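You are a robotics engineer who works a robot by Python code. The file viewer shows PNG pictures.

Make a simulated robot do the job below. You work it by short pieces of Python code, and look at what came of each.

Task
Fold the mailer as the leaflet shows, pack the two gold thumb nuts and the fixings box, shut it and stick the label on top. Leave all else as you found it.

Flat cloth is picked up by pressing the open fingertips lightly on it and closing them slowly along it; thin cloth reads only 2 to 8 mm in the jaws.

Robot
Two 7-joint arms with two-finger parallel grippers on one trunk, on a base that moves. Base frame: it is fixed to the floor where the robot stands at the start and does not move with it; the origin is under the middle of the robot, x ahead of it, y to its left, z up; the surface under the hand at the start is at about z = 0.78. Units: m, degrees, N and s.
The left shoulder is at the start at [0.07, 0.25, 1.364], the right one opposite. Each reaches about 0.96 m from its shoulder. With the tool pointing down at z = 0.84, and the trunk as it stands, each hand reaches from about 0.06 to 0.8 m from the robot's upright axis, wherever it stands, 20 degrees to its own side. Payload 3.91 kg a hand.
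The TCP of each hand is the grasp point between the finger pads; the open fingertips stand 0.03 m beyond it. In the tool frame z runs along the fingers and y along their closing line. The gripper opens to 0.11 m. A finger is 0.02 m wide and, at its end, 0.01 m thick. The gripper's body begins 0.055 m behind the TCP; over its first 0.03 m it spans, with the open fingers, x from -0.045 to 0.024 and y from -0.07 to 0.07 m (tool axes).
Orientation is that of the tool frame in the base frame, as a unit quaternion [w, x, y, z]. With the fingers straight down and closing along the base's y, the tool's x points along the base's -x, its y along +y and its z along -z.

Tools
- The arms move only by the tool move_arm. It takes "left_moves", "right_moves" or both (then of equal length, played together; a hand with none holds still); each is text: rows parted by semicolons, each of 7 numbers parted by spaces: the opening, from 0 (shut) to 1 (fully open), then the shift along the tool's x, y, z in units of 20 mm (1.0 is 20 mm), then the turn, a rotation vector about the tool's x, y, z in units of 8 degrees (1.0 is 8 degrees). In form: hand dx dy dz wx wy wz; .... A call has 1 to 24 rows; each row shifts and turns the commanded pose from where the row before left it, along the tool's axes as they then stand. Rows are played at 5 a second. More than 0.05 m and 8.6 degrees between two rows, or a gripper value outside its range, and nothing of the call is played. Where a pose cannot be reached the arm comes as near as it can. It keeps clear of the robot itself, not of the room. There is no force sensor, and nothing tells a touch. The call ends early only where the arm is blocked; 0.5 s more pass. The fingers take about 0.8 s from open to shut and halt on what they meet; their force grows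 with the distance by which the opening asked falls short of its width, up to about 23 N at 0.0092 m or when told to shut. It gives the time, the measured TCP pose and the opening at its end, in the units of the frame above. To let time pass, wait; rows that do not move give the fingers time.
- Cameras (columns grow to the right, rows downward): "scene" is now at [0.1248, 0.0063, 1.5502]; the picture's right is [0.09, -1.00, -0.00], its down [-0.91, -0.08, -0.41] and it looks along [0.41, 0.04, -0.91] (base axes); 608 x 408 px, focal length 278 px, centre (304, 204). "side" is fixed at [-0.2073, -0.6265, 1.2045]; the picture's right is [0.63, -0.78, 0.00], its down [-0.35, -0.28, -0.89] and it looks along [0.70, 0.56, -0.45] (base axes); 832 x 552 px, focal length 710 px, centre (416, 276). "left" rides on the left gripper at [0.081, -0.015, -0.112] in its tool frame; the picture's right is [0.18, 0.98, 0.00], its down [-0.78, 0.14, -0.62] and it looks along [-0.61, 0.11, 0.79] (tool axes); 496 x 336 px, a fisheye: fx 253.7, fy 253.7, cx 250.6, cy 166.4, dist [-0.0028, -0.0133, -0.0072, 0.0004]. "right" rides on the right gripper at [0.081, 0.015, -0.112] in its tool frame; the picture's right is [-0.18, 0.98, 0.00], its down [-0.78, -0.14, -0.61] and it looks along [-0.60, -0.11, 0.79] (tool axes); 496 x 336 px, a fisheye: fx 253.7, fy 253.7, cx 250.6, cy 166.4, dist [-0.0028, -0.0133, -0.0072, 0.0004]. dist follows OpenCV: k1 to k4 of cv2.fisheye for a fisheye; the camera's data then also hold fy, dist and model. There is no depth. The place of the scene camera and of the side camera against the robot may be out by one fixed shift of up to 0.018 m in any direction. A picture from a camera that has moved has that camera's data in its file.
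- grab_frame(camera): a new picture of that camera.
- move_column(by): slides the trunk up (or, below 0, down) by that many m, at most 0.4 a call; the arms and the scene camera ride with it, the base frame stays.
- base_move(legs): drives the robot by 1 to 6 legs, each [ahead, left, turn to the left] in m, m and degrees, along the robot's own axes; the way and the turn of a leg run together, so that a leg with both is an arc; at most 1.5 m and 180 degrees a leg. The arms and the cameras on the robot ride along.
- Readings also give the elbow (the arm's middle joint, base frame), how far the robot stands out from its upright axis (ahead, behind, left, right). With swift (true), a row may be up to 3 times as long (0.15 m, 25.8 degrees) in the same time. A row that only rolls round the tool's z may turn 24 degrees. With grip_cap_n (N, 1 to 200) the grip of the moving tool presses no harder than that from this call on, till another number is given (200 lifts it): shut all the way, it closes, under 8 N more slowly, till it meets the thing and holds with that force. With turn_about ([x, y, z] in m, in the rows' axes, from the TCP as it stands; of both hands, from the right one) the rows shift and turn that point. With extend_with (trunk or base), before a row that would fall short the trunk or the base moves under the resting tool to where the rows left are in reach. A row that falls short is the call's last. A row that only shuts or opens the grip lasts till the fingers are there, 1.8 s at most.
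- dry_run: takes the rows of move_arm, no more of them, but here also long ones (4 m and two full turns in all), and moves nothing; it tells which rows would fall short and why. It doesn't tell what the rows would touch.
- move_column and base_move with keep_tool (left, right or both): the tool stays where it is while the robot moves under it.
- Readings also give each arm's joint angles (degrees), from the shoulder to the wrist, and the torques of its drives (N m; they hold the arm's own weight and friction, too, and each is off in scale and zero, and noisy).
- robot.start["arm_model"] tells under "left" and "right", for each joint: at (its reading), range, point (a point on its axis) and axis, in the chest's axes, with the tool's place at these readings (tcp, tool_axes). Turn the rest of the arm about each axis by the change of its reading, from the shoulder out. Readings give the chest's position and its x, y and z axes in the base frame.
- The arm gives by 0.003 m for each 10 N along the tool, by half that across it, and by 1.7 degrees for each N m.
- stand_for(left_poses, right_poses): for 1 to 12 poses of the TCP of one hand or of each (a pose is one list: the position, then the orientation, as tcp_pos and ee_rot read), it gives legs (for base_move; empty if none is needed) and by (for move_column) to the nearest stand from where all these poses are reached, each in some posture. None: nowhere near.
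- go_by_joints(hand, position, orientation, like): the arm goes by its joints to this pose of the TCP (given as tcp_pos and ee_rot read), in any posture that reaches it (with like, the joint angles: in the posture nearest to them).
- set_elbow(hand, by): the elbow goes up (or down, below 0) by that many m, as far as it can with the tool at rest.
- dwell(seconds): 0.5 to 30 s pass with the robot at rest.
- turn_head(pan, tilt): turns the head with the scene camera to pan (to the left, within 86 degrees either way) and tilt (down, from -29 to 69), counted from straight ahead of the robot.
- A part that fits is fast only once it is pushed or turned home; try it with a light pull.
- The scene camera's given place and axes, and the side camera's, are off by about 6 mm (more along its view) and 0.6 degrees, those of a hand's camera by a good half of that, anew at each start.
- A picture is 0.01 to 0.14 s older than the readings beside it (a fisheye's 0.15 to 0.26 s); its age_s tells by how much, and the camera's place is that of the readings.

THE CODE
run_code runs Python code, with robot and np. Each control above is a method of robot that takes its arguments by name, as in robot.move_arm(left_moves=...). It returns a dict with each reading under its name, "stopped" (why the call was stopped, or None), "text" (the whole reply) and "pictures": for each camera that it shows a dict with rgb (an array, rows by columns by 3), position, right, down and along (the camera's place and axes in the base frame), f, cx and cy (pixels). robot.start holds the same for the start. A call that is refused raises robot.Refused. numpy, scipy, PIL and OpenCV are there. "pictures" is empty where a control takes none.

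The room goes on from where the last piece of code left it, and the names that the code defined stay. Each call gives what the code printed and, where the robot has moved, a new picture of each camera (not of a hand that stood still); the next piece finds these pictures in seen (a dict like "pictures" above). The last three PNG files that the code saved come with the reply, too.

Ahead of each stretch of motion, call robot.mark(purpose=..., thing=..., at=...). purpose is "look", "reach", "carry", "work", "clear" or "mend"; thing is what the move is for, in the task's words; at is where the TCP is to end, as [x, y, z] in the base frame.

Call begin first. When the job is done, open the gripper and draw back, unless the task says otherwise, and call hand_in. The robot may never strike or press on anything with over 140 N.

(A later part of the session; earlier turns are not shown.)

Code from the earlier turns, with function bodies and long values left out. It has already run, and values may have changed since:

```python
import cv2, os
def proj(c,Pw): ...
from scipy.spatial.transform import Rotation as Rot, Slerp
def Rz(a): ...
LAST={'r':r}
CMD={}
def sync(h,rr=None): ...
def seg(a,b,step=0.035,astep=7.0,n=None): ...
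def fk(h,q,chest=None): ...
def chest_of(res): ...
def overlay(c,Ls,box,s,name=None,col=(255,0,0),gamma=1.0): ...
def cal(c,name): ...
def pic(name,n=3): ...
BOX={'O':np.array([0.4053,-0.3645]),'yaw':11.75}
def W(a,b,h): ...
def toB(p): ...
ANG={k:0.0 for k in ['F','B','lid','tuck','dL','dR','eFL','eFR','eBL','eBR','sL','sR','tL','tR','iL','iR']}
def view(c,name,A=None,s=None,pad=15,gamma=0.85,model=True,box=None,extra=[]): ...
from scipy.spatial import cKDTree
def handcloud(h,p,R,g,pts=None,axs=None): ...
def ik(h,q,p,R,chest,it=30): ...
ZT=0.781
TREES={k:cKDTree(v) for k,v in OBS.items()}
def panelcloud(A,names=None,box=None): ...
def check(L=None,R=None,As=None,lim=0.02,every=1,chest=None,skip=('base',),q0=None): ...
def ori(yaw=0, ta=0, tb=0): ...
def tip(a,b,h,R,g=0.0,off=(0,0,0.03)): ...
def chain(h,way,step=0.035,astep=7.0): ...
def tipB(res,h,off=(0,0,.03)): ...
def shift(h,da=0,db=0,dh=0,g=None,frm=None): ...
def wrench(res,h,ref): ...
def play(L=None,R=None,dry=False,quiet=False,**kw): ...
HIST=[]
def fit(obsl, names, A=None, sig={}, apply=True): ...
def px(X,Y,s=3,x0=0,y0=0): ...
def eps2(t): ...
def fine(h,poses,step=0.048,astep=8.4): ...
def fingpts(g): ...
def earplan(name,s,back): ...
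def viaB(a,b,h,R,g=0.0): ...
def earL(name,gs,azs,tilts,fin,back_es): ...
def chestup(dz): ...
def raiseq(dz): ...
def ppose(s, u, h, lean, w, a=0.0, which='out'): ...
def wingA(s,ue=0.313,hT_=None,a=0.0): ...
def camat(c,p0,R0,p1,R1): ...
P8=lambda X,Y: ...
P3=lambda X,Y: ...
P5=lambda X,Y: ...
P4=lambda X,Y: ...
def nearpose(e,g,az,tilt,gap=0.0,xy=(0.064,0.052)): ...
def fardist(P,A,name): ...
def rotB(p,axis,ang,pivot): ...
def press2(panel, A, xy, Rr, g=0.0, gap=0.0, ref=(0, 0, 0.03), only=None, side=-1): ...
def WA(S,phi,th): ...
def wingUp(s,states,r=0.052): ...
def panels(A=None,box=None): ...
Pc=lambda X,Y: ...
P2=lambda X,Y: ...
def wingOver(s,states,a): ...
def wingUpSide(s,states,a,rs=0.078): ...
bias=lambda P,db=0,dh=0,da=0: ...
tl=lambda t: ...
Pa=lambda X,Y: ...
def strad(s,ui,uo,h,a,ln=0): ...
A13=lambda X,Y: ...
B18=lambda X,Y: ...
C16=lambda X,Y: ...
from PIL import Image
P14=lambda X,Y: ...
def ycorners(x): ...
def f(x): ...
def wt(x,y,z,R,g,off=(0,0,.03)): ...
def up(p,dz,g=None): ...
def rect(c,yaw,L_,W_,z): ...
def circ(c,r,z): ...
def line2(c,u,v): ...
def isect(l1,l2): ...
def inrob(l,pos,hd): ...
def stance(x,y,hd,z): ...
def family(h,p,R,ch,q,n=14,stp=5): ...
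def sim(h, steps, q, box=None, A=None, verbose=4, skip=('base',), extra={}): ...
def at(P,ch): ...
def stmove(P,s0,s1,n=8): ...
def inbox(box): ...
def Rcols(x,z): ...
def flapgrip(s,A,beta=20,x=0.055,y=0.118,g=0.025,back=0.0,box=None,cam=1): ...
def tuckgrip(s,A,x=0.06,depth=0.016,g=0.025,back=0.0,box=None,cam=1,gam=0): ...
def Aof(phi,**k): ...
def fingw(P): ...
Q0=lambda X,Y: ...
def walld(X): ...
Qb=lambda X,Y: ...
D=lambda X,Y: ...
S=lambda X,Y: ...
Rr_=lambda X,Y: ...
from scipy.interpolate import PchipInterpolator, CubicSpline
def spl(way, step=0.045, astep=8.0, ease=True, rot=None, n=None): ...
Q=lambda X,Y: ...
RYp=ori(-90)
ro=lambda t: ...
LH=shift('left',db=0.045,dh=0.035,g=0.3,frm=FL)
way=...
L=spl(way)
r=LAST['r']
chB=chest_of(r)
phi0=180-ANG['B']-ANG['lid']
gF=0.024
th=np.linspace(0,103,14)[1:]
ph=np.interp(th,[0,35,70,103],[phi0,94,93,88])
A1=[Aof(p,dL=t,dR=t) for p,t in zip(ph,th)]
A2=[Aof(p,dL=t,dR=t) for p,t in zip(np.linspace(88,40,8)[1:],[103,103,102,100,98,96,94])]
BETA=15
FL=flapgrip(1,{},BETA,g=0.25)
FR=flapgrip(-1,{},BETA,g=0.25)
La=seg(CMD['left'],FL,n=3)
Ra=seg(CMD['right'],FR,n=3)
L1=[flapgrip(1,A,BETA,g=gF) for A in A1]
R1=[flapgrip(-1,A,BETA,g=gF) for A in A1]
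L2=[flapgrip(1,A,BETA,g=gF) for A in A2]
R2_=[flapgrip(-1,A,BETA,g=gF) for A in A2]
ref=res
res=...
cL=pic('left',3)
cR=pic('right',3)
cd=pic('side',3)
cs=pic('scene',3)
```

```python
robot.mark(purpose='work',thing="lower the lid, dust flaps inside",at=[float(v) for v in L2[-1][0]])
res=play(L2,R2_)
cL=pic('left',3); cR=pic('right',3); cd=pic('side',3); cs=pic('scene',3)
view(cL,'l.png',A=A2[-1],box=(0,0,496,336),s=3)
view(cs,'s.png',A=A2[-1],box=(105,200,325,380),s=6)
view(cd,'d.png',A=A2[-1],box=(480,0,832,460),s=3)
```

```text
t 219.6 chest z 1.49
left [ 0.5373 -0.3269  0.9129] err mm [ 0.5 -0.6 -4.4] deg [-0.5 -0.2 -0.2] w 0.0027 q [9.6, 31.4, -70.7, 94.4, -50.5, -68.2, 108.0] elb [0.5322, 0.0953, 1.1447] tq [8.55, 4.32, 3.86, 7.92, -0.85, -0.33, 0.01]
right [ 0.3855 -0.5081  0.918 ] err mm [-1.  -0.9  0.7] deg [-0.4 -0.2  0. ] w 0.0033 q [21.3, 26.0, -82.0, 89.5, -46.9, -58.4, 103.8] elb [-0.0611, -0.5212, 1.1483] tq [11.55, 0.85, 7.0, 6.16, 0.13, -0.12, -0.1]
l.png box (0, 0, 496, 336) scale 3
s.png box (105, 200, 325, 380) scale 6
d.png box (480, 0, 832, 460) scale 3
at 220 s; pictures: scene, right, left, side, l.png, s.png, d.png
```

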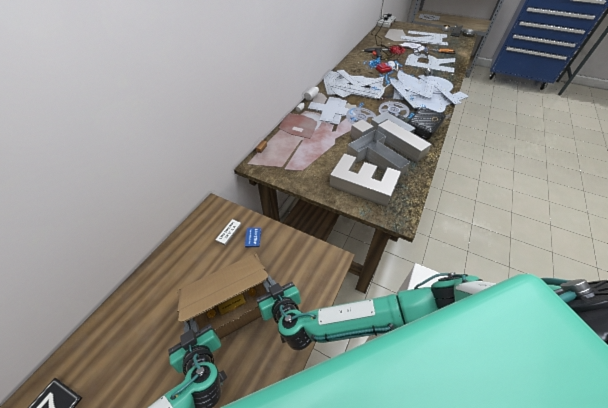

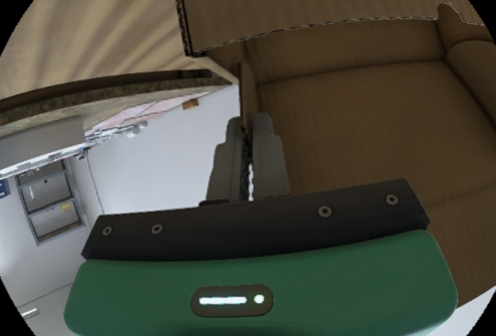

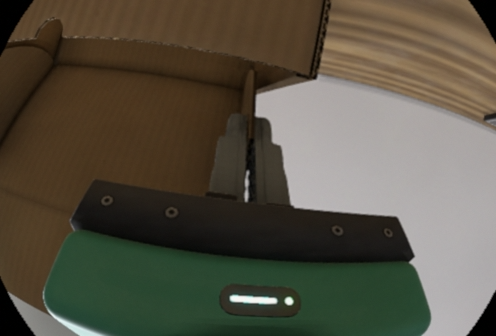

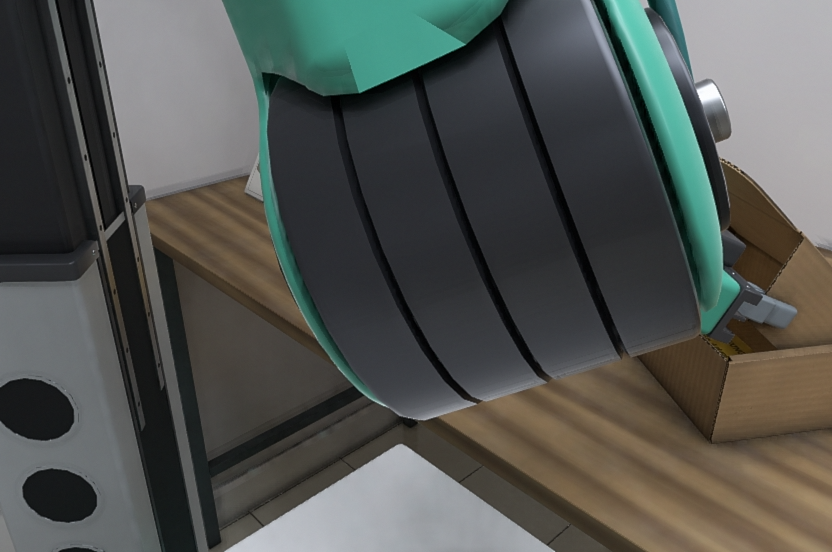

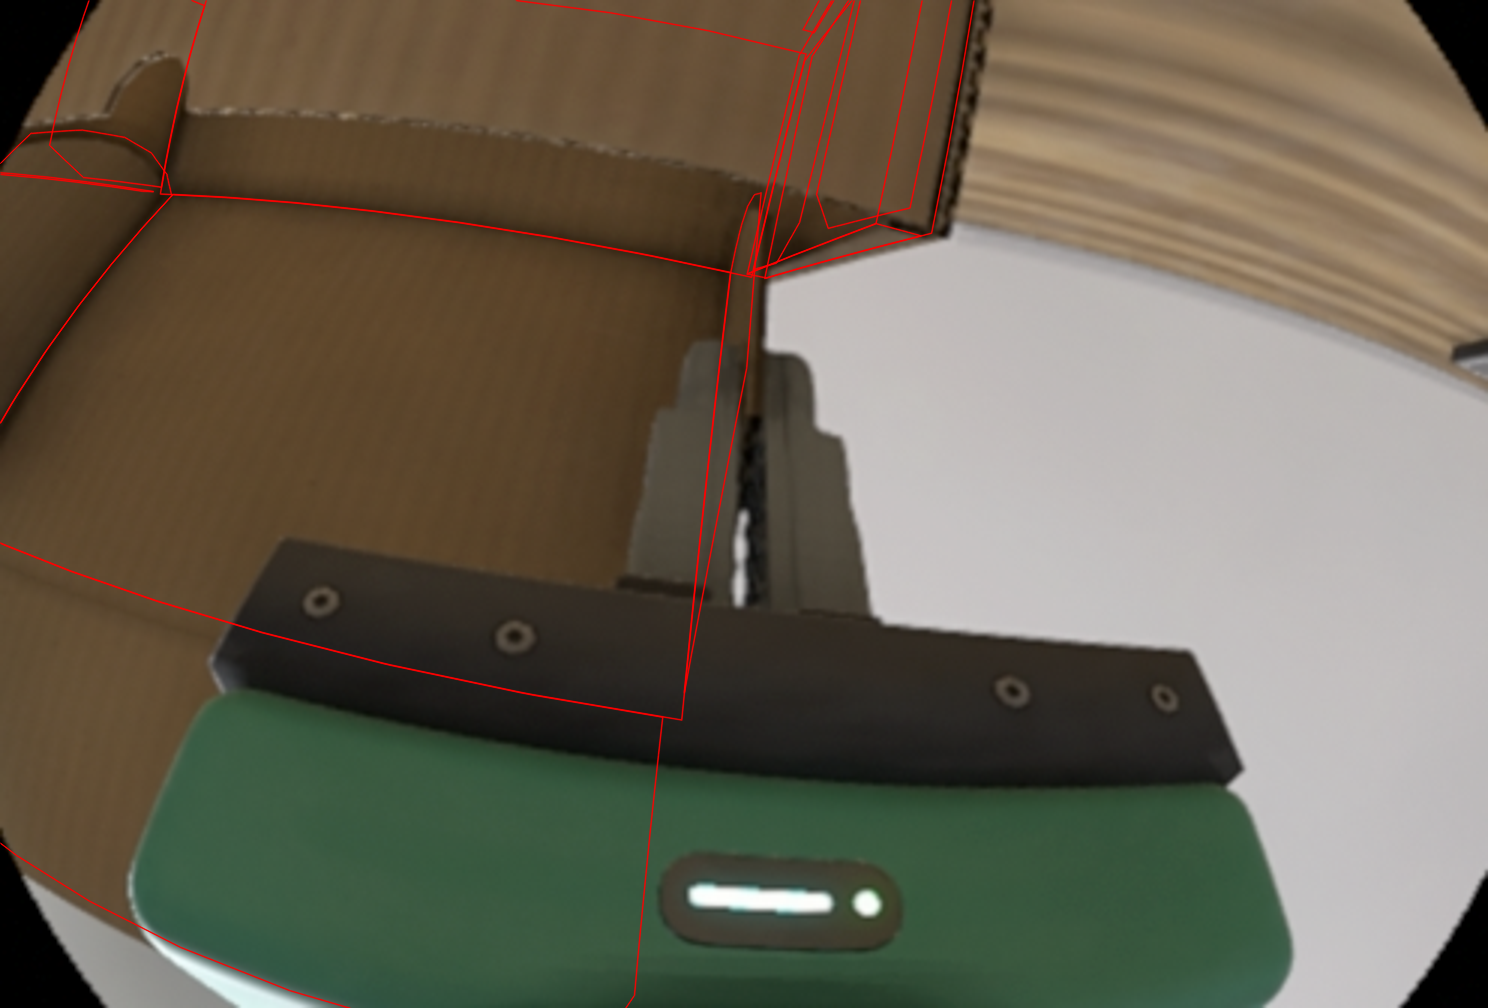

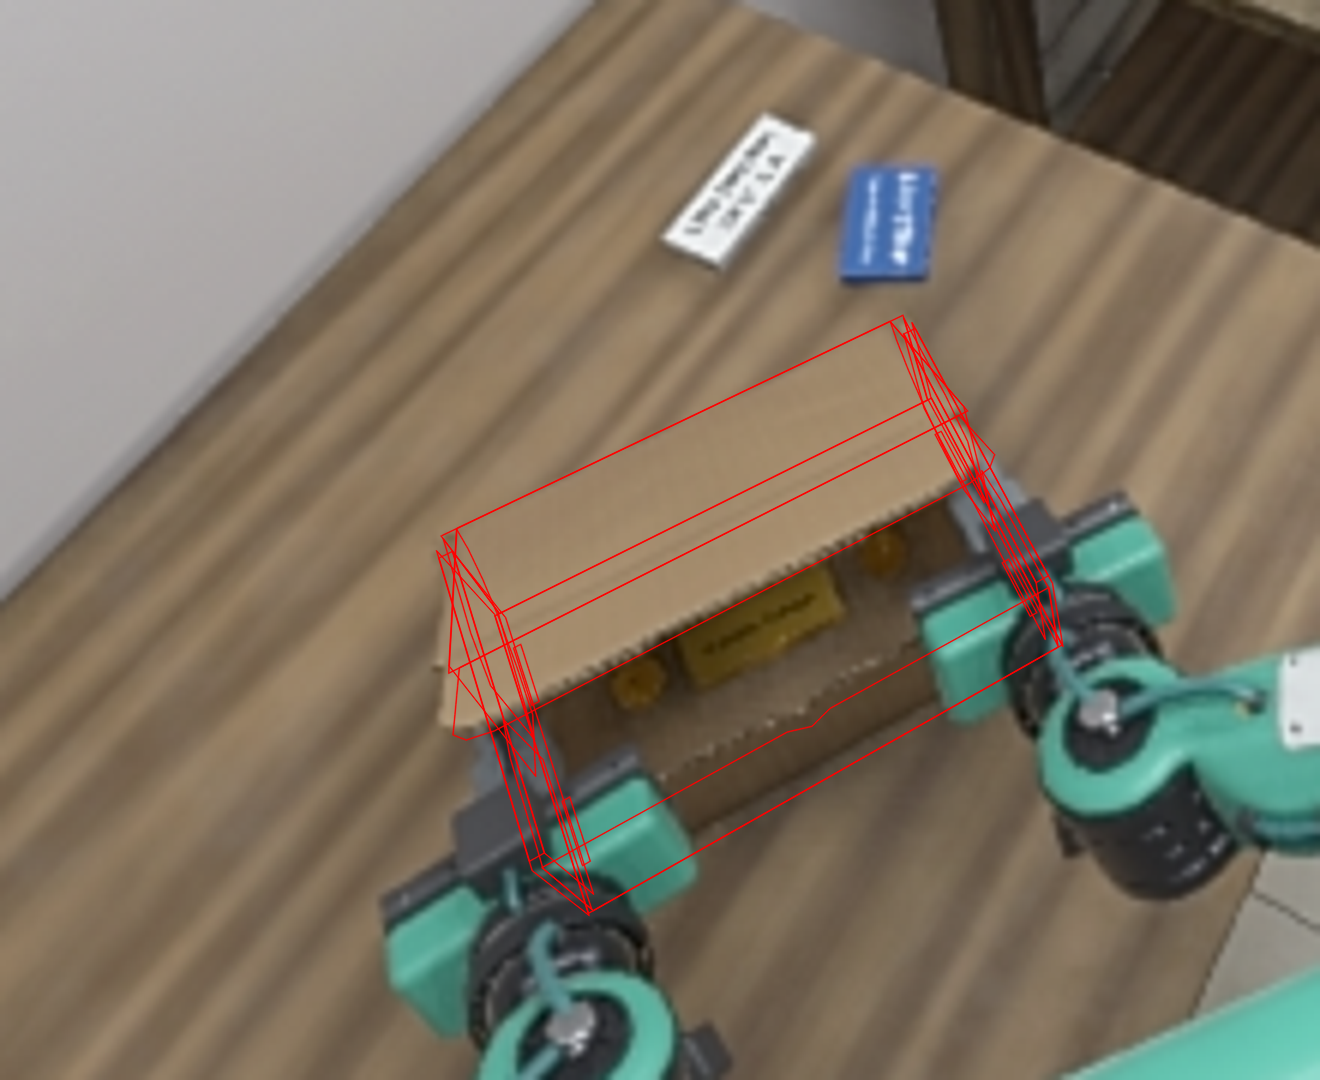

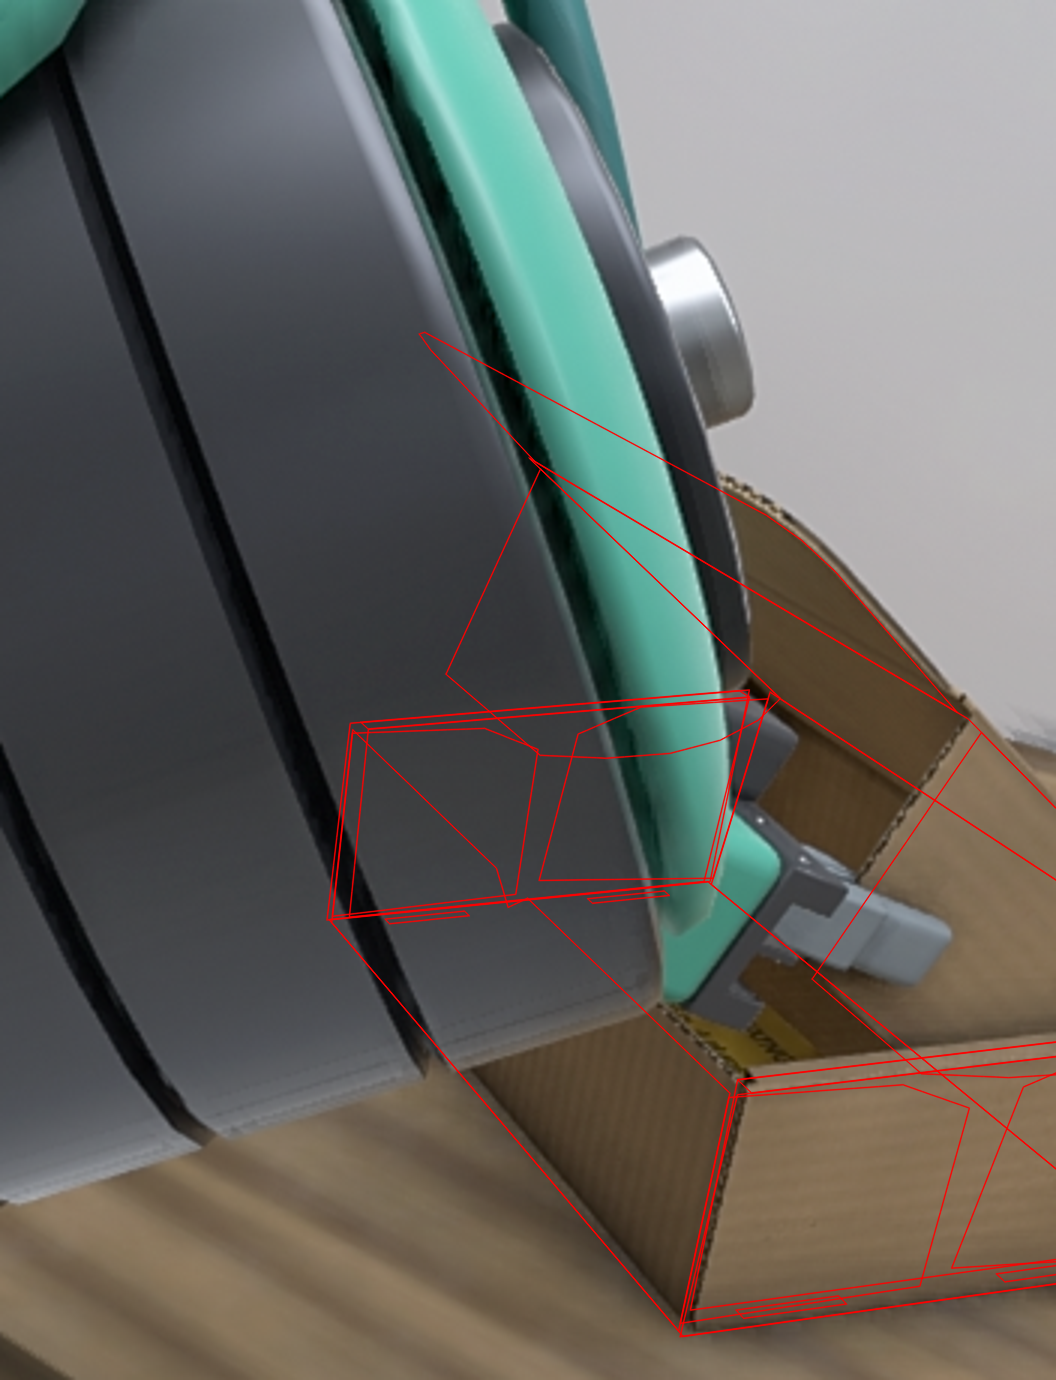

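```python
ANG.update(A2[-1])
view(cR,'r.png',box=(0,0,496,336),s=3,gamma=0.6)
overlay(cs,[],(160,235,290,355),10,'s.png',gamma=0.7)
overlay(cd,[],(620,140,832,460),4,'d.png',gamma=0.7)
```

```text
r.png box (0, 0, 496, 336) scale 3
at 220 s; pictures: r.png, s.png, d.png
```

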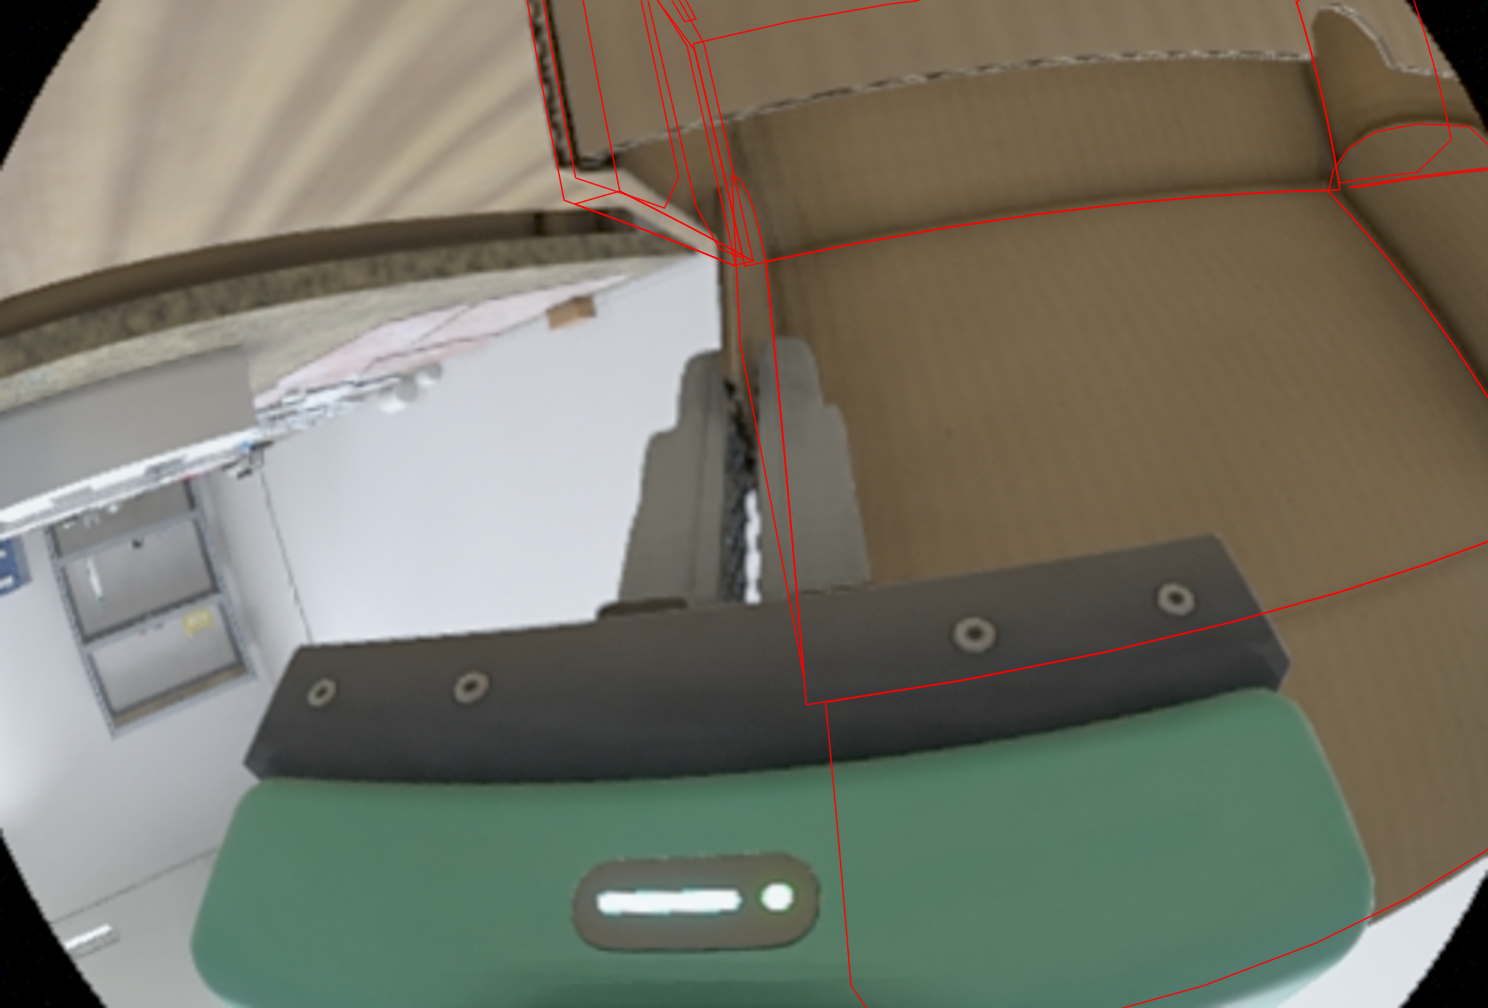

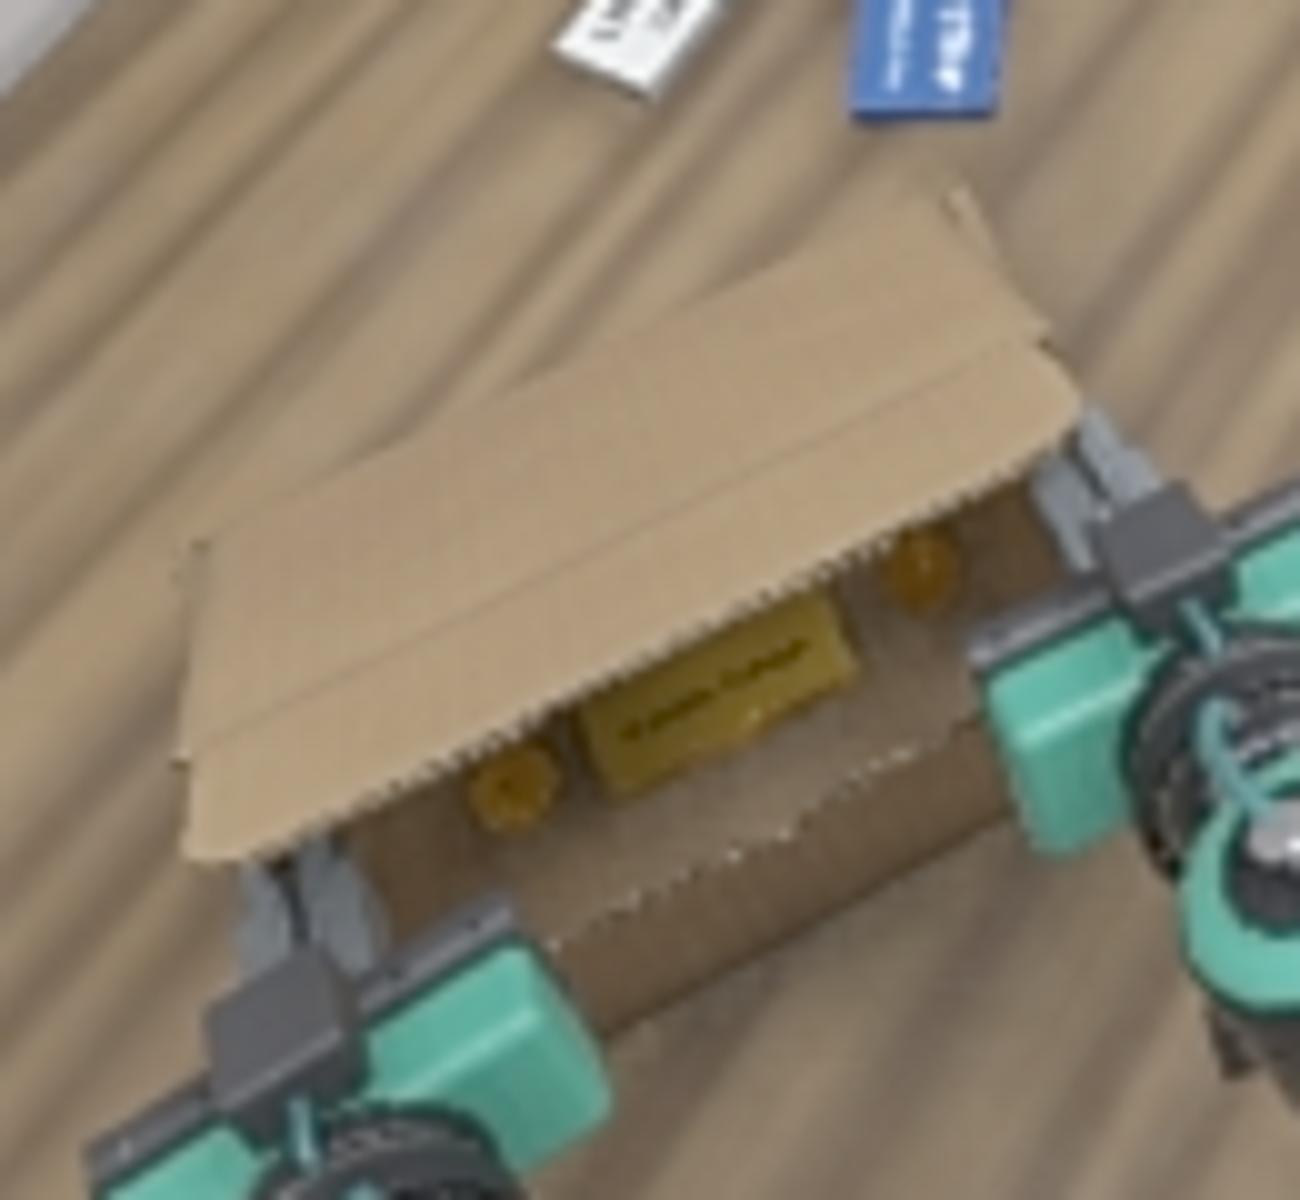

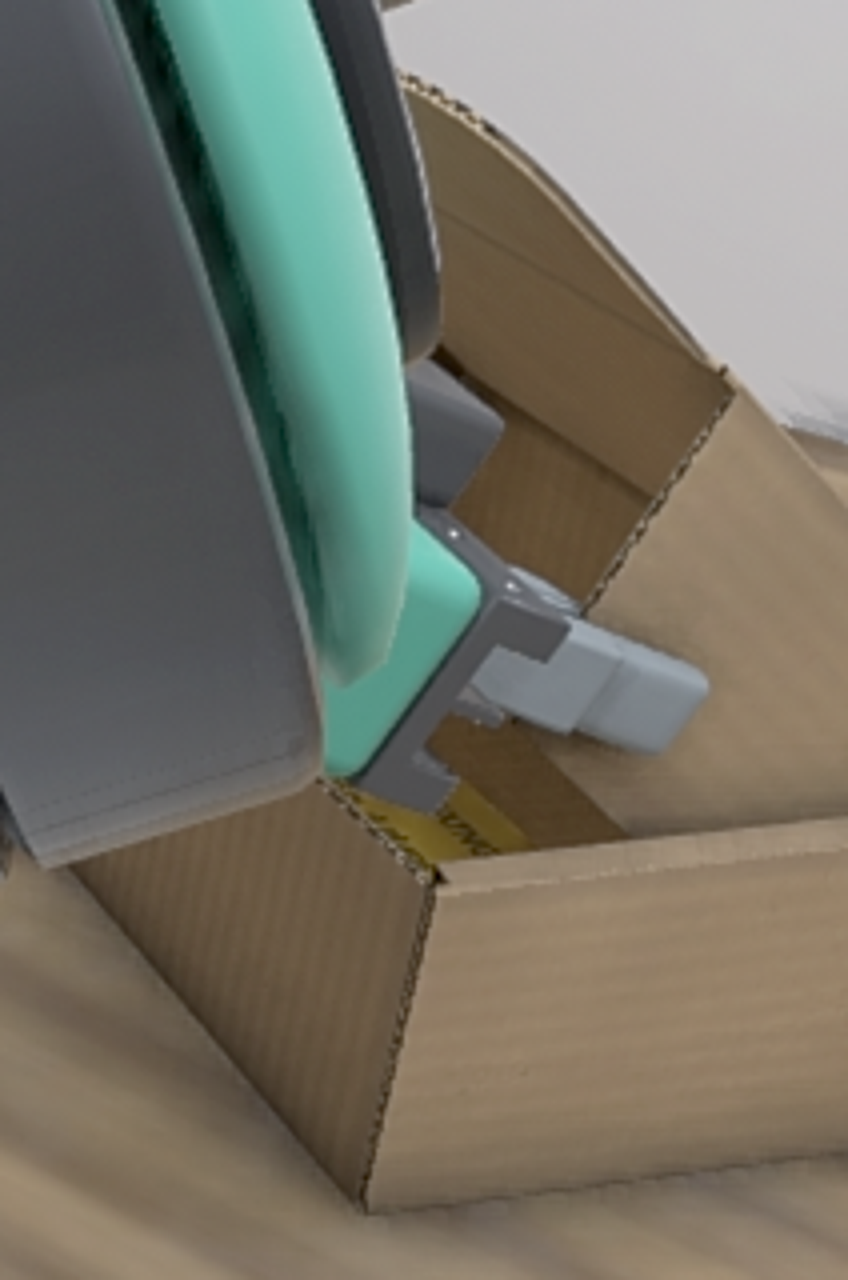

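```python
S=lambda X,Y: px(X,Y,10,160,235); D=lambda X,Y: px(X,Y,4,620,140)
obs=[(cs,'lid',(.169,.122),S(178,762)),(cs,'lid',(.169,-.122),S(1046,327)),(cs,'F',(.078,0),S(782,835)),(cs,'B',(.089,.13),S(195,545)),(cs,'B',(.089,-.13),S(950,192)),
(cd,'lid',(.169,-.122),D(722,375)),(cd,'F',(.0875,.13),D(432,882)),(cd,'F',(0,.13),D(366,1203)),(cd,'tuck',(.076,-.112),D(515,150)),(cd,'dR',(0,.162),D(731,395)),
(cL,'F',(.078,0),P3(160,57)),(cR,'F',(.078,0),P3(1335,10))]
fit(obs,['x','y','yaw','F','B','lid','tuck'])
print('phi',180-ANG['B']-ANG['lid'])
print(tipB(res,'left'),tipB(res,'right'))
```

```text
{'x': np.float64(7.8), 'y': np.float64(-4.3), 'yaw': np.float64(-0.6), 'F': np.float64(-0.4), 'B': np.float64(7.3), 'lid': np.float64(-8.8), 'tuck': np.float64(0.2)} res [ 0.4  0.3  0.9  0.7  0.1  0.4 -1.2  0.1  0.7 -0.8  0.3  0.6  0.4  1.2
  0.1 -0.1 -2.3 -4.8  2.4  0.4 -0.1  4.1  5.5 14.1]
{'O': array([ 0.5145123 , -0.45847429]), 'yaw': np.float64(-40.36442852786111)} {'F': 89, 'B': 92, 'lid': 46, 'tuck': -2, 'dL': 94, 'dR': 94, 'eFL': 90, 'eFR': 90, 'eBL': 90, 'eBR': 90, 'sL': 89, 'sR': 90, 'tL': 90, 'tR': 90, 'iL': 91, 'iR': 90, 'dz': -2}
phi 41.5253332440621
[-0.04057237  0.11571285  0.11683433] [-0.03888728 -0.12164921  0.12190472]
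at 220 s; pictures: none, as the robot has not moved
```

```python
ANG['B']=91; ANG['lid']=47.5; PHI=41.5
r=LAST['r']; chB=chest_of(r)
def backoff(P,d,g=None): return [P[0]-P[1].apply([0,0,d]),P[1],P[2] if g is None else g]
r0=backoff(CMD['right'],0,0.16); r1=backoff(r0,0.04)
for cam,g0,g1 in ((1,0,0),(1,20,0),(1,20,-15),(-1,0,0),(-1,25,-15),(-1,30,0)):
    T0=tuckgrip(-1,{},x=0.064,g=0.25,cam=cam,gam=g0,back=0.045)
    ro=lambda t: Slerp([0,1],Rot.concatenate([r1[1],T0[1]]))(t)
    way=[r1,tip(-0.10,-0.16,0.16,ro(0.3),0.2),tip(-0.11,-0.185,0.215,ro(0.7),0.25),T0]
    P=spl(way); ths=np.linspace(ANG['tuck'],97,14)
    F_=[tuckgrip(-1,{'tuck':t},x=0.064,g=gF,cam=cam,gam=g) for t,g in zip(ths,np.linspace(g0,g1,14))]
    print('cam',cam,g0,g1,len(P))
    q=sim('right',at([r1]+P,chB),r['right_joint angles'],BOX,A={},verbose=5,skip=('base','dR','F','eFR','sR','tR','iR'))
    q=sim('right',at(F_,chB),q,verbose=13)
```

```text
cam 1 0 0 17
   0 [ 0.36 -0.48  0.93] [ 19.  28. -83.  96. -47. -62. 102.] elb [-0.08 -0.52  1.15]
   5 [ 0.31 -0.51  0.96] [ 27.  46. -82. 108.  -9. -34. 106.] elb [-0.15 -0.59  1.23]
   10 [ 0.29 -0.54  1.  ] [  68.   49. -126.  102.   39.   10.  107.] elb [-0.09 -0.69  1.38]
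   15 [ 0.31 -0.54  1.02] [  76.   35. -145.   83.   38.   56.  141.] elb [ 0.01 -0.7   1.39]
   17 [ 0.33 -0.54  1.03] [  71.   29. -143.   73.   40.   71.  153.] elb [ 0.05 -0.68  1.36]
right margins [ 85.  51.   2.  36. 117.  44.  19.] | body-tuck 30@3; fing-tuck 32@17
   0 [ 0.36 -0.5   1.03] [  70.   26. -141.   75.   42.   67.  151.] elb [ 0.06 -0.67  1.35]
   13 [ 0.37 -0.51  0.93] [  50.   22. -121.   50.   23.   72.   62.] elb [ 0.05 -0.61  1.24]
right margins [100.  45.   6.  48. 122.  43.  21.] | clear
cam 1 20 0 15
   0 [ 0.36 -0.48  0.93] [ 19.  28. -83.  96. -47. -62. 102.] elb [-0.08 -0.52  1.15]
   5 [ 0.31 -0.51  0.97] [ 24.  46. -79. 109. -13. -37. 111.] elb [-0.16 -0.58  1.22]
   10 [ 0.29 -0.54  1.01] [  53.   55. -105.  107.   35.   -1.  112.] elb [-0.15 -0.66  1.34]
   15 [ 0.32 -0.52  1.05] [  72.   43. -134.   95.   43.   39.  144.] elb [-0.04 -0.7   1.39]
right margins [ 85.  51.  13.  34. 117.  53.  28.] | body-tuck 31@3; fing-tuck 33@15
   0 [ 0.36 -0.5   1.03] [  69.   38. -130.   93.   46.   36.  142.] elb [-0.01 -0.69  1.36]
   13 [ 0.37 -0.51  0.93] [  48.   23. -114.   50.   16.   71.   65.] elb [ 0.04 -0.61  1.23]
right margins [101.  46.  17.  48. 118.  44.  30.] | clear
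cam 1 20 -15 15
   0 [ 0.36 -0.48  0.93] [ 19.  28. -83.  96. -47. -62. 102.] elb [-0.08 -0.52  1.15]
   5 [ 0.31 -0.51  0.97] [ 24.  46. -79. 109. -13. -37. 111.] elb [-0.16 -0.58  1.22]
   10 [ 0.29 -0.54  1.01] [  53.   55. -105.  107.   35.   -1.  112.] elb [-0.15 -0.66  1.34]
   15 [ 0.32 -0.52  1.05] [  72.   43. -134.   95.   43.   39.  144.] elb [-0.04 -0.7   1.39]
right margins [ 85.  51.  13.  34. 117.  53.  28.] | body-tuck 31@3; fing-tuck 33@15
   0 [ 0.36 -0.5   1.03] [  69.   38. -130.   93.   46.   36.  142.] elb [-0.01 -0.69  1.36]
   13 [ 0.37 -0.51  0.94] [  56.   24. -121.   56.    8.   63.   72.] elb [ 0.06 -0.63  1.27]
right margins [101.  47.  17.  51. 118.  47.  30.] | clear
cam -1 0 0 14
   0 [ 0.36 -0.48  0.93] [ 19.  28. -83.  96. -47. -62. 102.] elb [-0.08 -0.52  1.15]
   5 [ 0.3  -0.51  0.95] [ 27.  44. -94.  93. -95. -44. 131.] elb [-0.14 -0.58  1.22]
   10 [ 0.28 -0.54  1.  ] [  47.   47. -112.   84. -139.  -54.  158.] elb [-0.11 -0.65  1.29]
   14 [ 0.33 -0.54  1.03] [  60.   37. -120.   73. -161.  -65.  164.] elb [-0.02 -0.67  1.32]
right margins [85. 51. 27. 48.  3. 50.  8.] | arm-cabinet 31@6; fing-tuck 32@14
   0 [ 0.36 -0.5   1.03] [  60.   34. -119.   75. -160.  -60.  164.] elb [ 0.   -0.67  1.31]
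   13 [ 0.37 -0.51  0.93] [  48.   23. -115.   50. -163.  -71.   65.] elb [ 0.04 -0.61  1.23]
right margins [110.  46.  28.  48.   1.  44.   8.] | clear
cam -1 25 -15 13
   0 [ 0.36 -0.48  0.93] [ 19.  28. -83.  96. -47. -62. 102.] elb [-0.08 -0.52  1.15]
   5 [ 0.3  -0.51  0.96] [ 27.  46. -93.  99. -79. -41. 111.] elb [-0.15 -0.59  1.23]
   10 [ 0.28 -0.53  1.01] [  48.   54. -109.  100. -124.  -30.  135.] elb [-0.15 -0.65  1.32]
   13 [ 0.32 -0.52  1.05] [  66.   48. -123.  100. -143.  -28.  146.] elb [-0.08 -0.69  1.37]
right margins [85. 51. 24. 44. 21. 53. 26.] | arm-cabinet 38@6; fing-tuck 33@13
   0 [ 0.36 -0.49  1.04] [  63.   43. -119.   97. -140.  -25.  144.] elb [-0.05 -0.68  1.34]
   13 [ 0.37 -0.51  0.94] [  59.   22. -130.   56. -163.  -64.   67.] elb [ 0.08 -0.64  1.29]
right margins [107.  45.  17.  47.   1.  47.  28.] | clear
cam -1 30 0 13
   0 [ 0.36 -0.48  0.93] [ 19.  28. -83.  96. -47. -62. 102.] elb [-0.08 -0.52  1.15]
   5 [ 0.3  -0.51  0.96] [ 27.  46. -93. 100. -74. -41. 106.] elb [-0.15 -0.59  1.23]
   10 [ 0.28 -0.53  1.02] [  46.   55. -106.  103. -115.  -25.  126.] elb [-0.16 -0.65  1.32]
   13 [ 0.32 -0.51  1.05] [  65.   50. -121.  104. -135.  -20.  137.] elb [-0.1  -0.69  1.37]
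right margins [85. 51. 26. 40. 29. 53. 35.] | arm-cabinet 41@6; fing-tuck 33@13
   0 [ 0.36 -0.49  1.04] [  61.   45. -116.  101. -132.  -17.  135.] elb [-0.07 -0.68  1.34]
   13 [ 0.37 -0.51  0.93] [  48.   23. -114.   50. -164.  -71.   65.] elb [ 0.04 -0.61  1.23]
right margins [109.  46.  31.  43.   0.  44.  37.] | clear
at 220 s; pictures: none, as the robot has not moved
```

```python
def jpath(h,q0,q1,ch,g,n=12):
    out=[]
    for t in np.arange(1,n+1)/n:
        q=np.array(q0)+(np.array(q1)-q0)*t; p,ax,pts,axs=fk(h,q,ch); out.append(([p,Rot.from_matrix(ax),g],q,pts,axs))
    return out
def jclear(h,path,A={},skip=('base',),other=None):
    pc={k:cKDTree(v) for k,v in panelcloud(A).items() if k not in skip}; worst={}
    if other is not None: pc['OTHER']=cKDTree(np.concatenate(list(other.values())))
    for i,(P,q,pts,axs) in enumerate(path):
        for part,X in handcloud(h,*P,pts,axs).items():
            d={part+'-'+k:t.query(X,distance_upper_bound=0.08)[0].min() for k,t in {'leaflet':TREES['leaflet'],'cabinet':TREES['cabinet'],**pc}.items()}
            on=(X[:,0]-0.19)*0.991-(X[:,1]+0.5)*0.132>0
            if on.any(): d[part+'-table']=X[on,2].min()-ZT
            d[part+'-wall']=walld(X)
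            for k,v in d.items():
                if v<0.05 and v<worst.get(k,(9,))[0]: worst[k]=(v,i)
    print('; '.join('%s %.0f@%d'%(k,v[0]*1e3,v[1]) for k,v in worst.items()) or 'clear')
rB=shift('right',db=-0.06,dh=0.01,frm=backoff(r0,0.05)); rB[1]=Rz(8)*rB[1]
qB=sim('right',at(chain(r0,[r1,rB]),chB),r['right_joint angles'],BOX,A={},skip=('base','dR'))
T0=tuckgrip(-1,{},x=0.064,g=0.25,cam=1,gam=15,back=0.055)
fam=family('right',T0[0],T0[1],chB,[55,40,-105,90,25,45,135],n=8)
for q,pts,axs in fam[::2]:
    print(q.round(0),pts[3].round(2),end=' | ')
    jp=jpath('right',qB,q,chB,0.2); jclear('right',jp)
print([toB(P[0]+P[1].apply([0,0,.03])).round(3) for P,_,_,_ in jpath('right',qB,fam[len(fam)//2][0],chB,0.2,6)])
for nm in ('c','R2','R1c'):
    c_=globals()[nm]; print(nm,proj(c_,[-0.2073,-0.6265,1.2045]).round(0),proj(c_,[-0.2073,-0.6265,0.96]).round(0))
```

```text
0 [ 0.37 -0.5   0.93] [ 20.  27. -82.  92. -47. -60. 103.] elb [-0.07 -0.52  1.15]
   3 [ 0.31 -0.52  0.95] [ 21.  40. -84. 102. -48. -52. 105.] elb [-0.14 -0.56  1.19]
right margins [ 85.  50.  63.  42. 116.  53.  67.] | fing-F 42@0; fing-eFR 37@0; fing-sR 33@0; fing-tR 33@0; fing-iR 33@0; body-tuck 42@0
[  76.   38. -143.   90.   46.   51.  144.] [-0.01 -0.7   1.4 ] | fing-F 27@1; fing-eFR 28@1; fing-dR 34@0; fing-sR 26@1; fing-tR 29@1; fing-iR 32@1; body-tuck 39@7; fing-tuck 26@10
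[  70.   43. -132.   90.   35.   46.  151.] [-0.04 -0.69  1.38] | fing-F 24@2; fing-eFR 25@2; fing-dR 32@1; fing-sR 23@2; fing-tR 26@2; fing-iR 29@2; body-tuck 38@6; fing-tuck 25@10
[  63.   46. -120.   90.   23.   43.  159.] [-0.07 -0.68  1.35] | fing-F 25@3; fing-eFR 26@3; fing-dR 30@1; fing-sR 24@3; fing-tR 26@3; fing-iR 30@3; body-tuck 39@5; fing-tuck 24@10
[  56.   48. -109.   90.   11.   41.  168.] [-0.1  -0.67  1.33] | fing-F 28@3; fing-dR 28@2; fing-sR 27@3; fing-tR 29@3; fing-eFR 29@3; fing-iR 33@3; body-tuck 39@4; fing-tuck 24@10
[array([-0.096, -0.141,  0.12 ]), array([-0.116, -0.119,  0.107]), array([-0.133, -0.111,  0.116]), array([-0.138, -0.114,  0.145]), array([-0.126, -0.128,  0.193]), array([-0.098, -0.155,  0.254])]
c [-20. 295.] [-26. 210.]
R2 [150. 418.] [161. 323.]
R1c [108. 401.] [120. 323.]
at 220 s; pictures: none, as the robot has not moved
```

```python
def wristpath(h,q0,q1,tips,ch,g0,g1,n):
    # finger tips follow a spline; q3 and the wrist joints go linearly; q1,q2,q4 give the place
    tips=np.array(tips); s=np.r_[0,np.cumsum(np.linalg.norm(np.diff(tips,axis=0),axis=1))]; f=PchipInterpolator(s/s[-1],tips)
    out=[]; q0=np.array(q0,float); q1=np.array(q1,float); dq=np.zeros(3); idx=[0,1,3]
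    for t in np.arange(1,n+1)/n:
        for _ in range(20):
            q=q0+(q1-q0)*t; q[idx]+=dq
            p,ax,pts,axs=fk(h,q,ch); tp=p+ax@[0,0,.03]; e=f(t)-tp
            if np.linalg.norm(e)<1e-5: break
            dq+=np.degrees(np.linalg.solve(np.cross(axs[idx],tp-pts[idx]).T,e))
        out.append(([p,Rot.from_matrix(ax),g0+(g1-g0)*t],q,pts,axs))
    return out
tp=lambda P: P[0]+P[1].apply([0,0,.03])
r1=backoff(r0,0.035)
qB=ik('right',r['right_joint angles'],r1[0],r1[1],chB)[0]
GAM0=20
T0=tuckgrip(-1,{},x=0.064,g=0.25,cam=1,gam=GAM0,back=0.05)
fam=family('right',T0[0],T0[1],chB,[55,40,-105,90,25,45,135],n=8)
qT=min(fam,key=lambda o:abs(o[0][2]+122))[0]; print(qT.round(0))
wp=wristpath('right',qB,qT,[tp(r1),W(-0.10,-0.16,0.16),W(-0.108,-0.175,0.21),tp(T0)],chB,0.16,0.25,16)
jclear('right',wp)
P=[w[0] for w in wp]; P[-1]=T0
print([round(np.degrees((a[1].inv()*b[1]).magnitude()),1) for a,b in zip([r1]+P,P)])
for w in wp[::3]: print(w[1].round(0),w[2][3].round(2))
Rgo=[r0,r1]+fine(r1,P); print(len(Rgo))
q=sim('right',at(Rgo,chB),r['right_joint angles'],BOX,A={},verbose=3,skip=('base','dR','F','eFR','sR','tR','iR'))
check(None,Rgo,lim=0.03,skip=('base','dL','dR'))
play(None,Rgo,dry=True)
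```

```text
[  67.   47. -124.   95.   31.   36.  152.]
fing-F 43@0; fing-eFR 44@0; fing-dR 17@0; fing-sR 42@0; fing-tR 42@0; fing-iR 43@0; body-tuck 38@2; fing-tuck 37@15
[np.float64(7.5), np.float64(7.2), np.float64(7.0), np.float64(6.9), np.float64(6.9), np.float64(7.0), np.float64(7.1), np.float64(7.3), np.float64(7.4), np.float64(7.6), np.float64(7.8), np.float64(8.0), np.float64(8.1), np.float64(8.2), np.float64(8.2), np.float64(8.1)]
[ 22.  33. -85.  99. -42. -55. 105.] [-0.1  -0.54  1.17]
[ 33.  44. -93. 106. -27. -37. 115.] [-0.12 -0.61  1.24]
[  45.   50. -101.  107.  -13.  -19.  124.] [-0.13 -0.65  1.3 ]
[  55.   53. -109.  106.    2.   -1.  133.] [-0.13 -0.67  1.34]
[  62.   52. -116.  101.   17.   18.  143.] [-0.11 -0.68  1.36]
[  67.   47. -124.   95.   31.   36.  152.] [-0.07 -0.69  1.37]
18
   0 [ 0.39 -0.51  0.92] [ 21.  26. -82.  89. -46. -58. 104.] elb [-0.06 -0.52  1.15]
   3 [ 0.34 -0.5   0.94] [ 22.  37. -83. 102. -37. -47. 105.] elb [-0.12 -0.55  1.18]
   6 [ 0.31 -0.51  0.96] [ 29.  47. -85. 107. -17. -29. 107.] elb [-0.15 -0.6   1.24]
   9 [ 0.3  -0.52  0.98] [ 42.  52. -96. 107.   7. -13. 109.] elb [-0.15 -0.64  1.3 ]
   12 [ 0.3  -0.53  1.01] [  60.   53. -115.  104.   26.    6.  118.] elb [-0.12 -0.68  1.36]
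   15 [ 0.3  -0.53  1.03] [  69.   48. -127.   99.   34.   26.  136.] elb [-0.08 -0.69  1.38]
   17 [ 0.32 -0.52  1.05] [  70.   45. -129.   95.   37.   37.  148.] elb [-0.06 -0.69  1.38]
right margins [ 85.  49.  18.  37. 117.  54.  24.] | body-tuck 35@0; fing-tuck 37@17
left q [ 10.  31. -71.  95. -49. -68. 107.] elbow [0.532 0.095 1.146]
right q [  70.   45. -129.   95.   37.   37.  148.] elbow [-0.06  -0.693  1.377]
left fing - eFL 29mm@0; left fing - sL 25mm@0; left fing - tL 24mm@0; left fing - iL 24mm@0; right fing - eFR 29mm@0; right fing - sR 24mm@0; right fing - tR 24mm@0; right fing - iR 25mm@0
every row is in reach
at 220 s; pictures: scene, side
```

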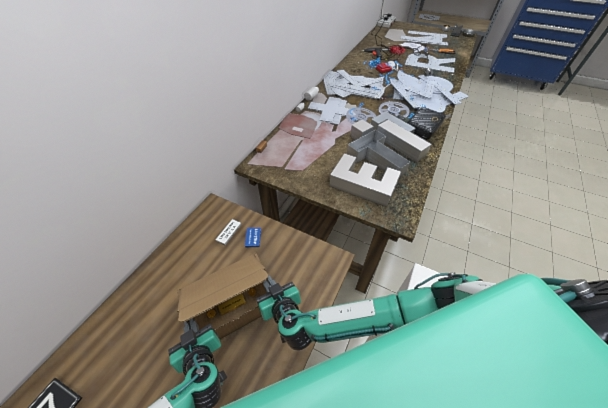

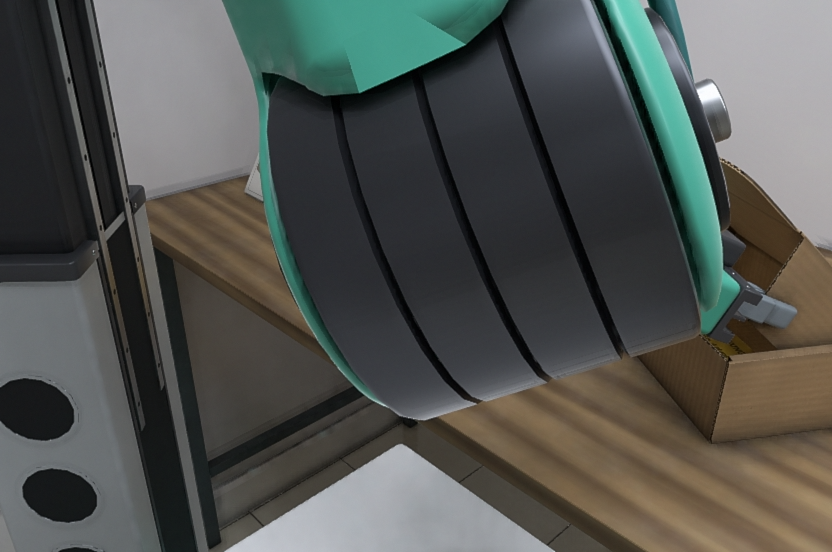

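```python
pc_=np.array([-0.2073,-0.6265,1.2045]); found=[]
for i,h_ in enumerate(HIST):
    for nm,c_ in (h_.get('pictures') or {}).items():
        if nm=='side': continue
        try: c2=cal(dict(c_),nm)
        except Exception as e: c2={k:(np.array(v) if isinstance(v,list) else v) for k,v in c_.items()}
        u=proj(c2,pc_); H_,W_=c2['rgb'].shape[:2]
        if 15<u[0]<W_-15 and 10<u[1]<H_-10 and (nm=='scene' or u[1]<175 or u[0]<55 or u[0]>455): found.append((i,nm,u,c2))
print(len(HIST),[(i,n,u.round(0)) for i,n,u,_ in found][:30])
dm=[]
for h_ in HIST:
    t,ax,pts,axs=fk('right',h_['right_joint angles'],chest_of(h_)); dm.append(min(np.linalg.norm(np.linspace(pts[1],pts[3],10)-pc_,axis=1).min(),9))
print(np.round(min(dm),3))
if found:
    M=Image.new('RGB',(1500,1000))
    for k,(i,n,u,c2) in enumerate(found[::max(1,len(found)//6)][:6]):
        im=np.ascontiguousarray(c2['rgb'].astype(np.uint8)); cv2.circle(im,tuple(int(v) for v in u),12,(255,0,0),1)
        M.paste(Image.fromarray(im).resize((500,int(500*im.shape[0]/im.shape[1]))),((k%3)*500,(k//3)*400))
    M.save('m.png')
```

```text
78 []
0.182
at 220 s; pictures: none, as the robot has not moved
```

```python
famB=family('right',CMD['right'][0],CMD['right'][1],chB,r['right_joint angles'],n=8)
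for q,pts,axs in famB: 
    if pts[3][2]>1.14: print(q.round(0),pts[3].round(3))
def camdist(P,q):
    d=9
    for p in P:
        q,e,pts,axs=ik('right',q,p[0],p[1],chB); d=min(d,np.linalg.norm(np.r_[np.linspace(pts[1],pts[3],10),np.linspace(pts[3],pts[5],10)]-pc_,axis=1).min())
    return round(d,3)
for zt in (1.22,1.26):
    qE=min(famB,key=lambda o:abs(o[1][3][2]-zt))[0]
    qB=ik('right',qE,r1[0],r1[1],chB)[0]
    qT=min(fam,key=lambda o:abs(o[0][2]+132))[0]
    wp=wristpath('right',qB,qT,[tp(r1),W(-0.095,-0.165,0.16),W(-0.10,-0.18,0.21),tp(T0)],chB,0.16,0.25,16)
    jclear('right',wp)
    P=[w[0] for w in wp]; P[-1]=T0
    Rgo=[r0,r1]+fine(r1,P); print(zt,len(Rgo),'cam dist',camdist(Rgo,qE))
    q=sim('right',at(Rgo,chB),qE,BOX,A={},verbose=3,skip=('base','dR','F','eFR','sR','tR','iR'))
```

```text
[  53.   18. -128.   89.  -25.  -77.  132.] [ 0.084 -0.607  1.248]
[  49.   20. -122.   89.  -29.  -75.  128.] [ 0.059 -0.602  1.233]
[  45.   22. -115.   89.  -32.  -73.  123.] [ 0.035 -0.595  1.217]
[  40.   24. -109.   89.  -35.  -70.  119.] [ 0.012 -0.584  1.202]
[  36.   25. -102.   89.  -38.  -67.  115.] [-0.008 -0.571  1.188]
[ 31.  26. -95.  89. -41. -64. 111.] [-0.027 -0.555  1.174]
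[ 26.  26. -89.  89. -44. -61. 108.] [-0.044 -0.537  1.161]
[ 21.  26. -82.  89. -46. -58. 104.] [-0.06  -0.517  1.148]
fing-F 44@0; fing-eFR 45@0; fing-dR 15@0; fing-sR 42@0; fing-tR 42@0; fing-iR 43@0; body-tuck 20@2; fing-tuck 37@15
1.22 18 cam dist 0.189
   0 [ 0.39 -0.51  0.92] [  45.   22. -115.   89.  -32.  -73.  123.] elb [ 0.03 -0.59  1.22]
   3 [ 0.34 -0.5   0.94] [  49.   33. -116.  103.  -25.  -62.  124.] elb [-0.02 -0.64  1.26]
   6 [ 0.32 -0.52  0.96] [  57.   42. -117.  108.  -10.  -41.  126.] elb [-0.06 -0.67  1.31]
   9 [ 0.31 -0.53  0.99] [  65.   47. -120.  108.    6.  -20.  129.] elb [-0.08 -0.69  1.36]
   12 [ 0.3  -0.54  1.02] [  72.   49. -126.  105.   20.    2.  135.] elb [-0.08 -0.7   1.39]
   15 [ 0.31 -0.54  1.04] [  71.   48. -127.  100.   28.   23.  145.] elb [-0.08 -0.7   1.39]
   17 [ 0.32 -0.52  1.05] [  67.   46. -125.   95.   33.   36.  151.] elb [-0.07 -0.69  1.37]
right margins [ 98.  45.  20.  35. 131.  38.  21.] | body-tuck 20@4; fing-tuck 37@17
fing-F 44@0; fing-eFR 45@0; fing-dR 15@0; fing-sR 42@0; fing-tR 42@0; fing-iR 44@0; body-tuck 14@2; fing-tuck 37@15
1.26 19 cam dist 0.204
   0 [ 0.39 -0.51  0.92] [  53.   18. -128.   89.  -25.  -77.  132.] elb [ 0.08 -0.61  1.25]
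   3 [ 0.35 -0.49  0.94] [  56.   23. -129.  100.  -22.  -75.  132.] elb [ 0.06 -0.63  1.27]
   6 [ 0.32 -0.51  0.96] [  64.   33. -128.  108.  -10.  -52.  134.] elb [ 0.01 -0.67  1.33]
   9 [ 0.31 -0.53  0.98] [  71.   40. -129.  109.    2.  -30.  138.] elb [-0.03 -0.69  1.38]
   12 [ 0.3  -0.54  1.01] [  75.   46. -130.  107.   12.   -7.  143.] elb [-0.06 -0.7   1.4 ]
   15 [ 0.3  -0.54  1.03] [  73.   49. -127.  102.   19.   15.  150.] elb [-0.08 -0.7   1.4 ]
   18 [ 0.32 -0.52  1.05] [  64.   48. -121.   95.   27.   35.  155.] elb [-0.08 -0.69  1.36]
right margins [ 95.  41.  17.  35. 137.  33.  17.] | body-tuck 14@5; fing-tuck 37@18
at 220 s; pictures: none, as the robot has not moved
```

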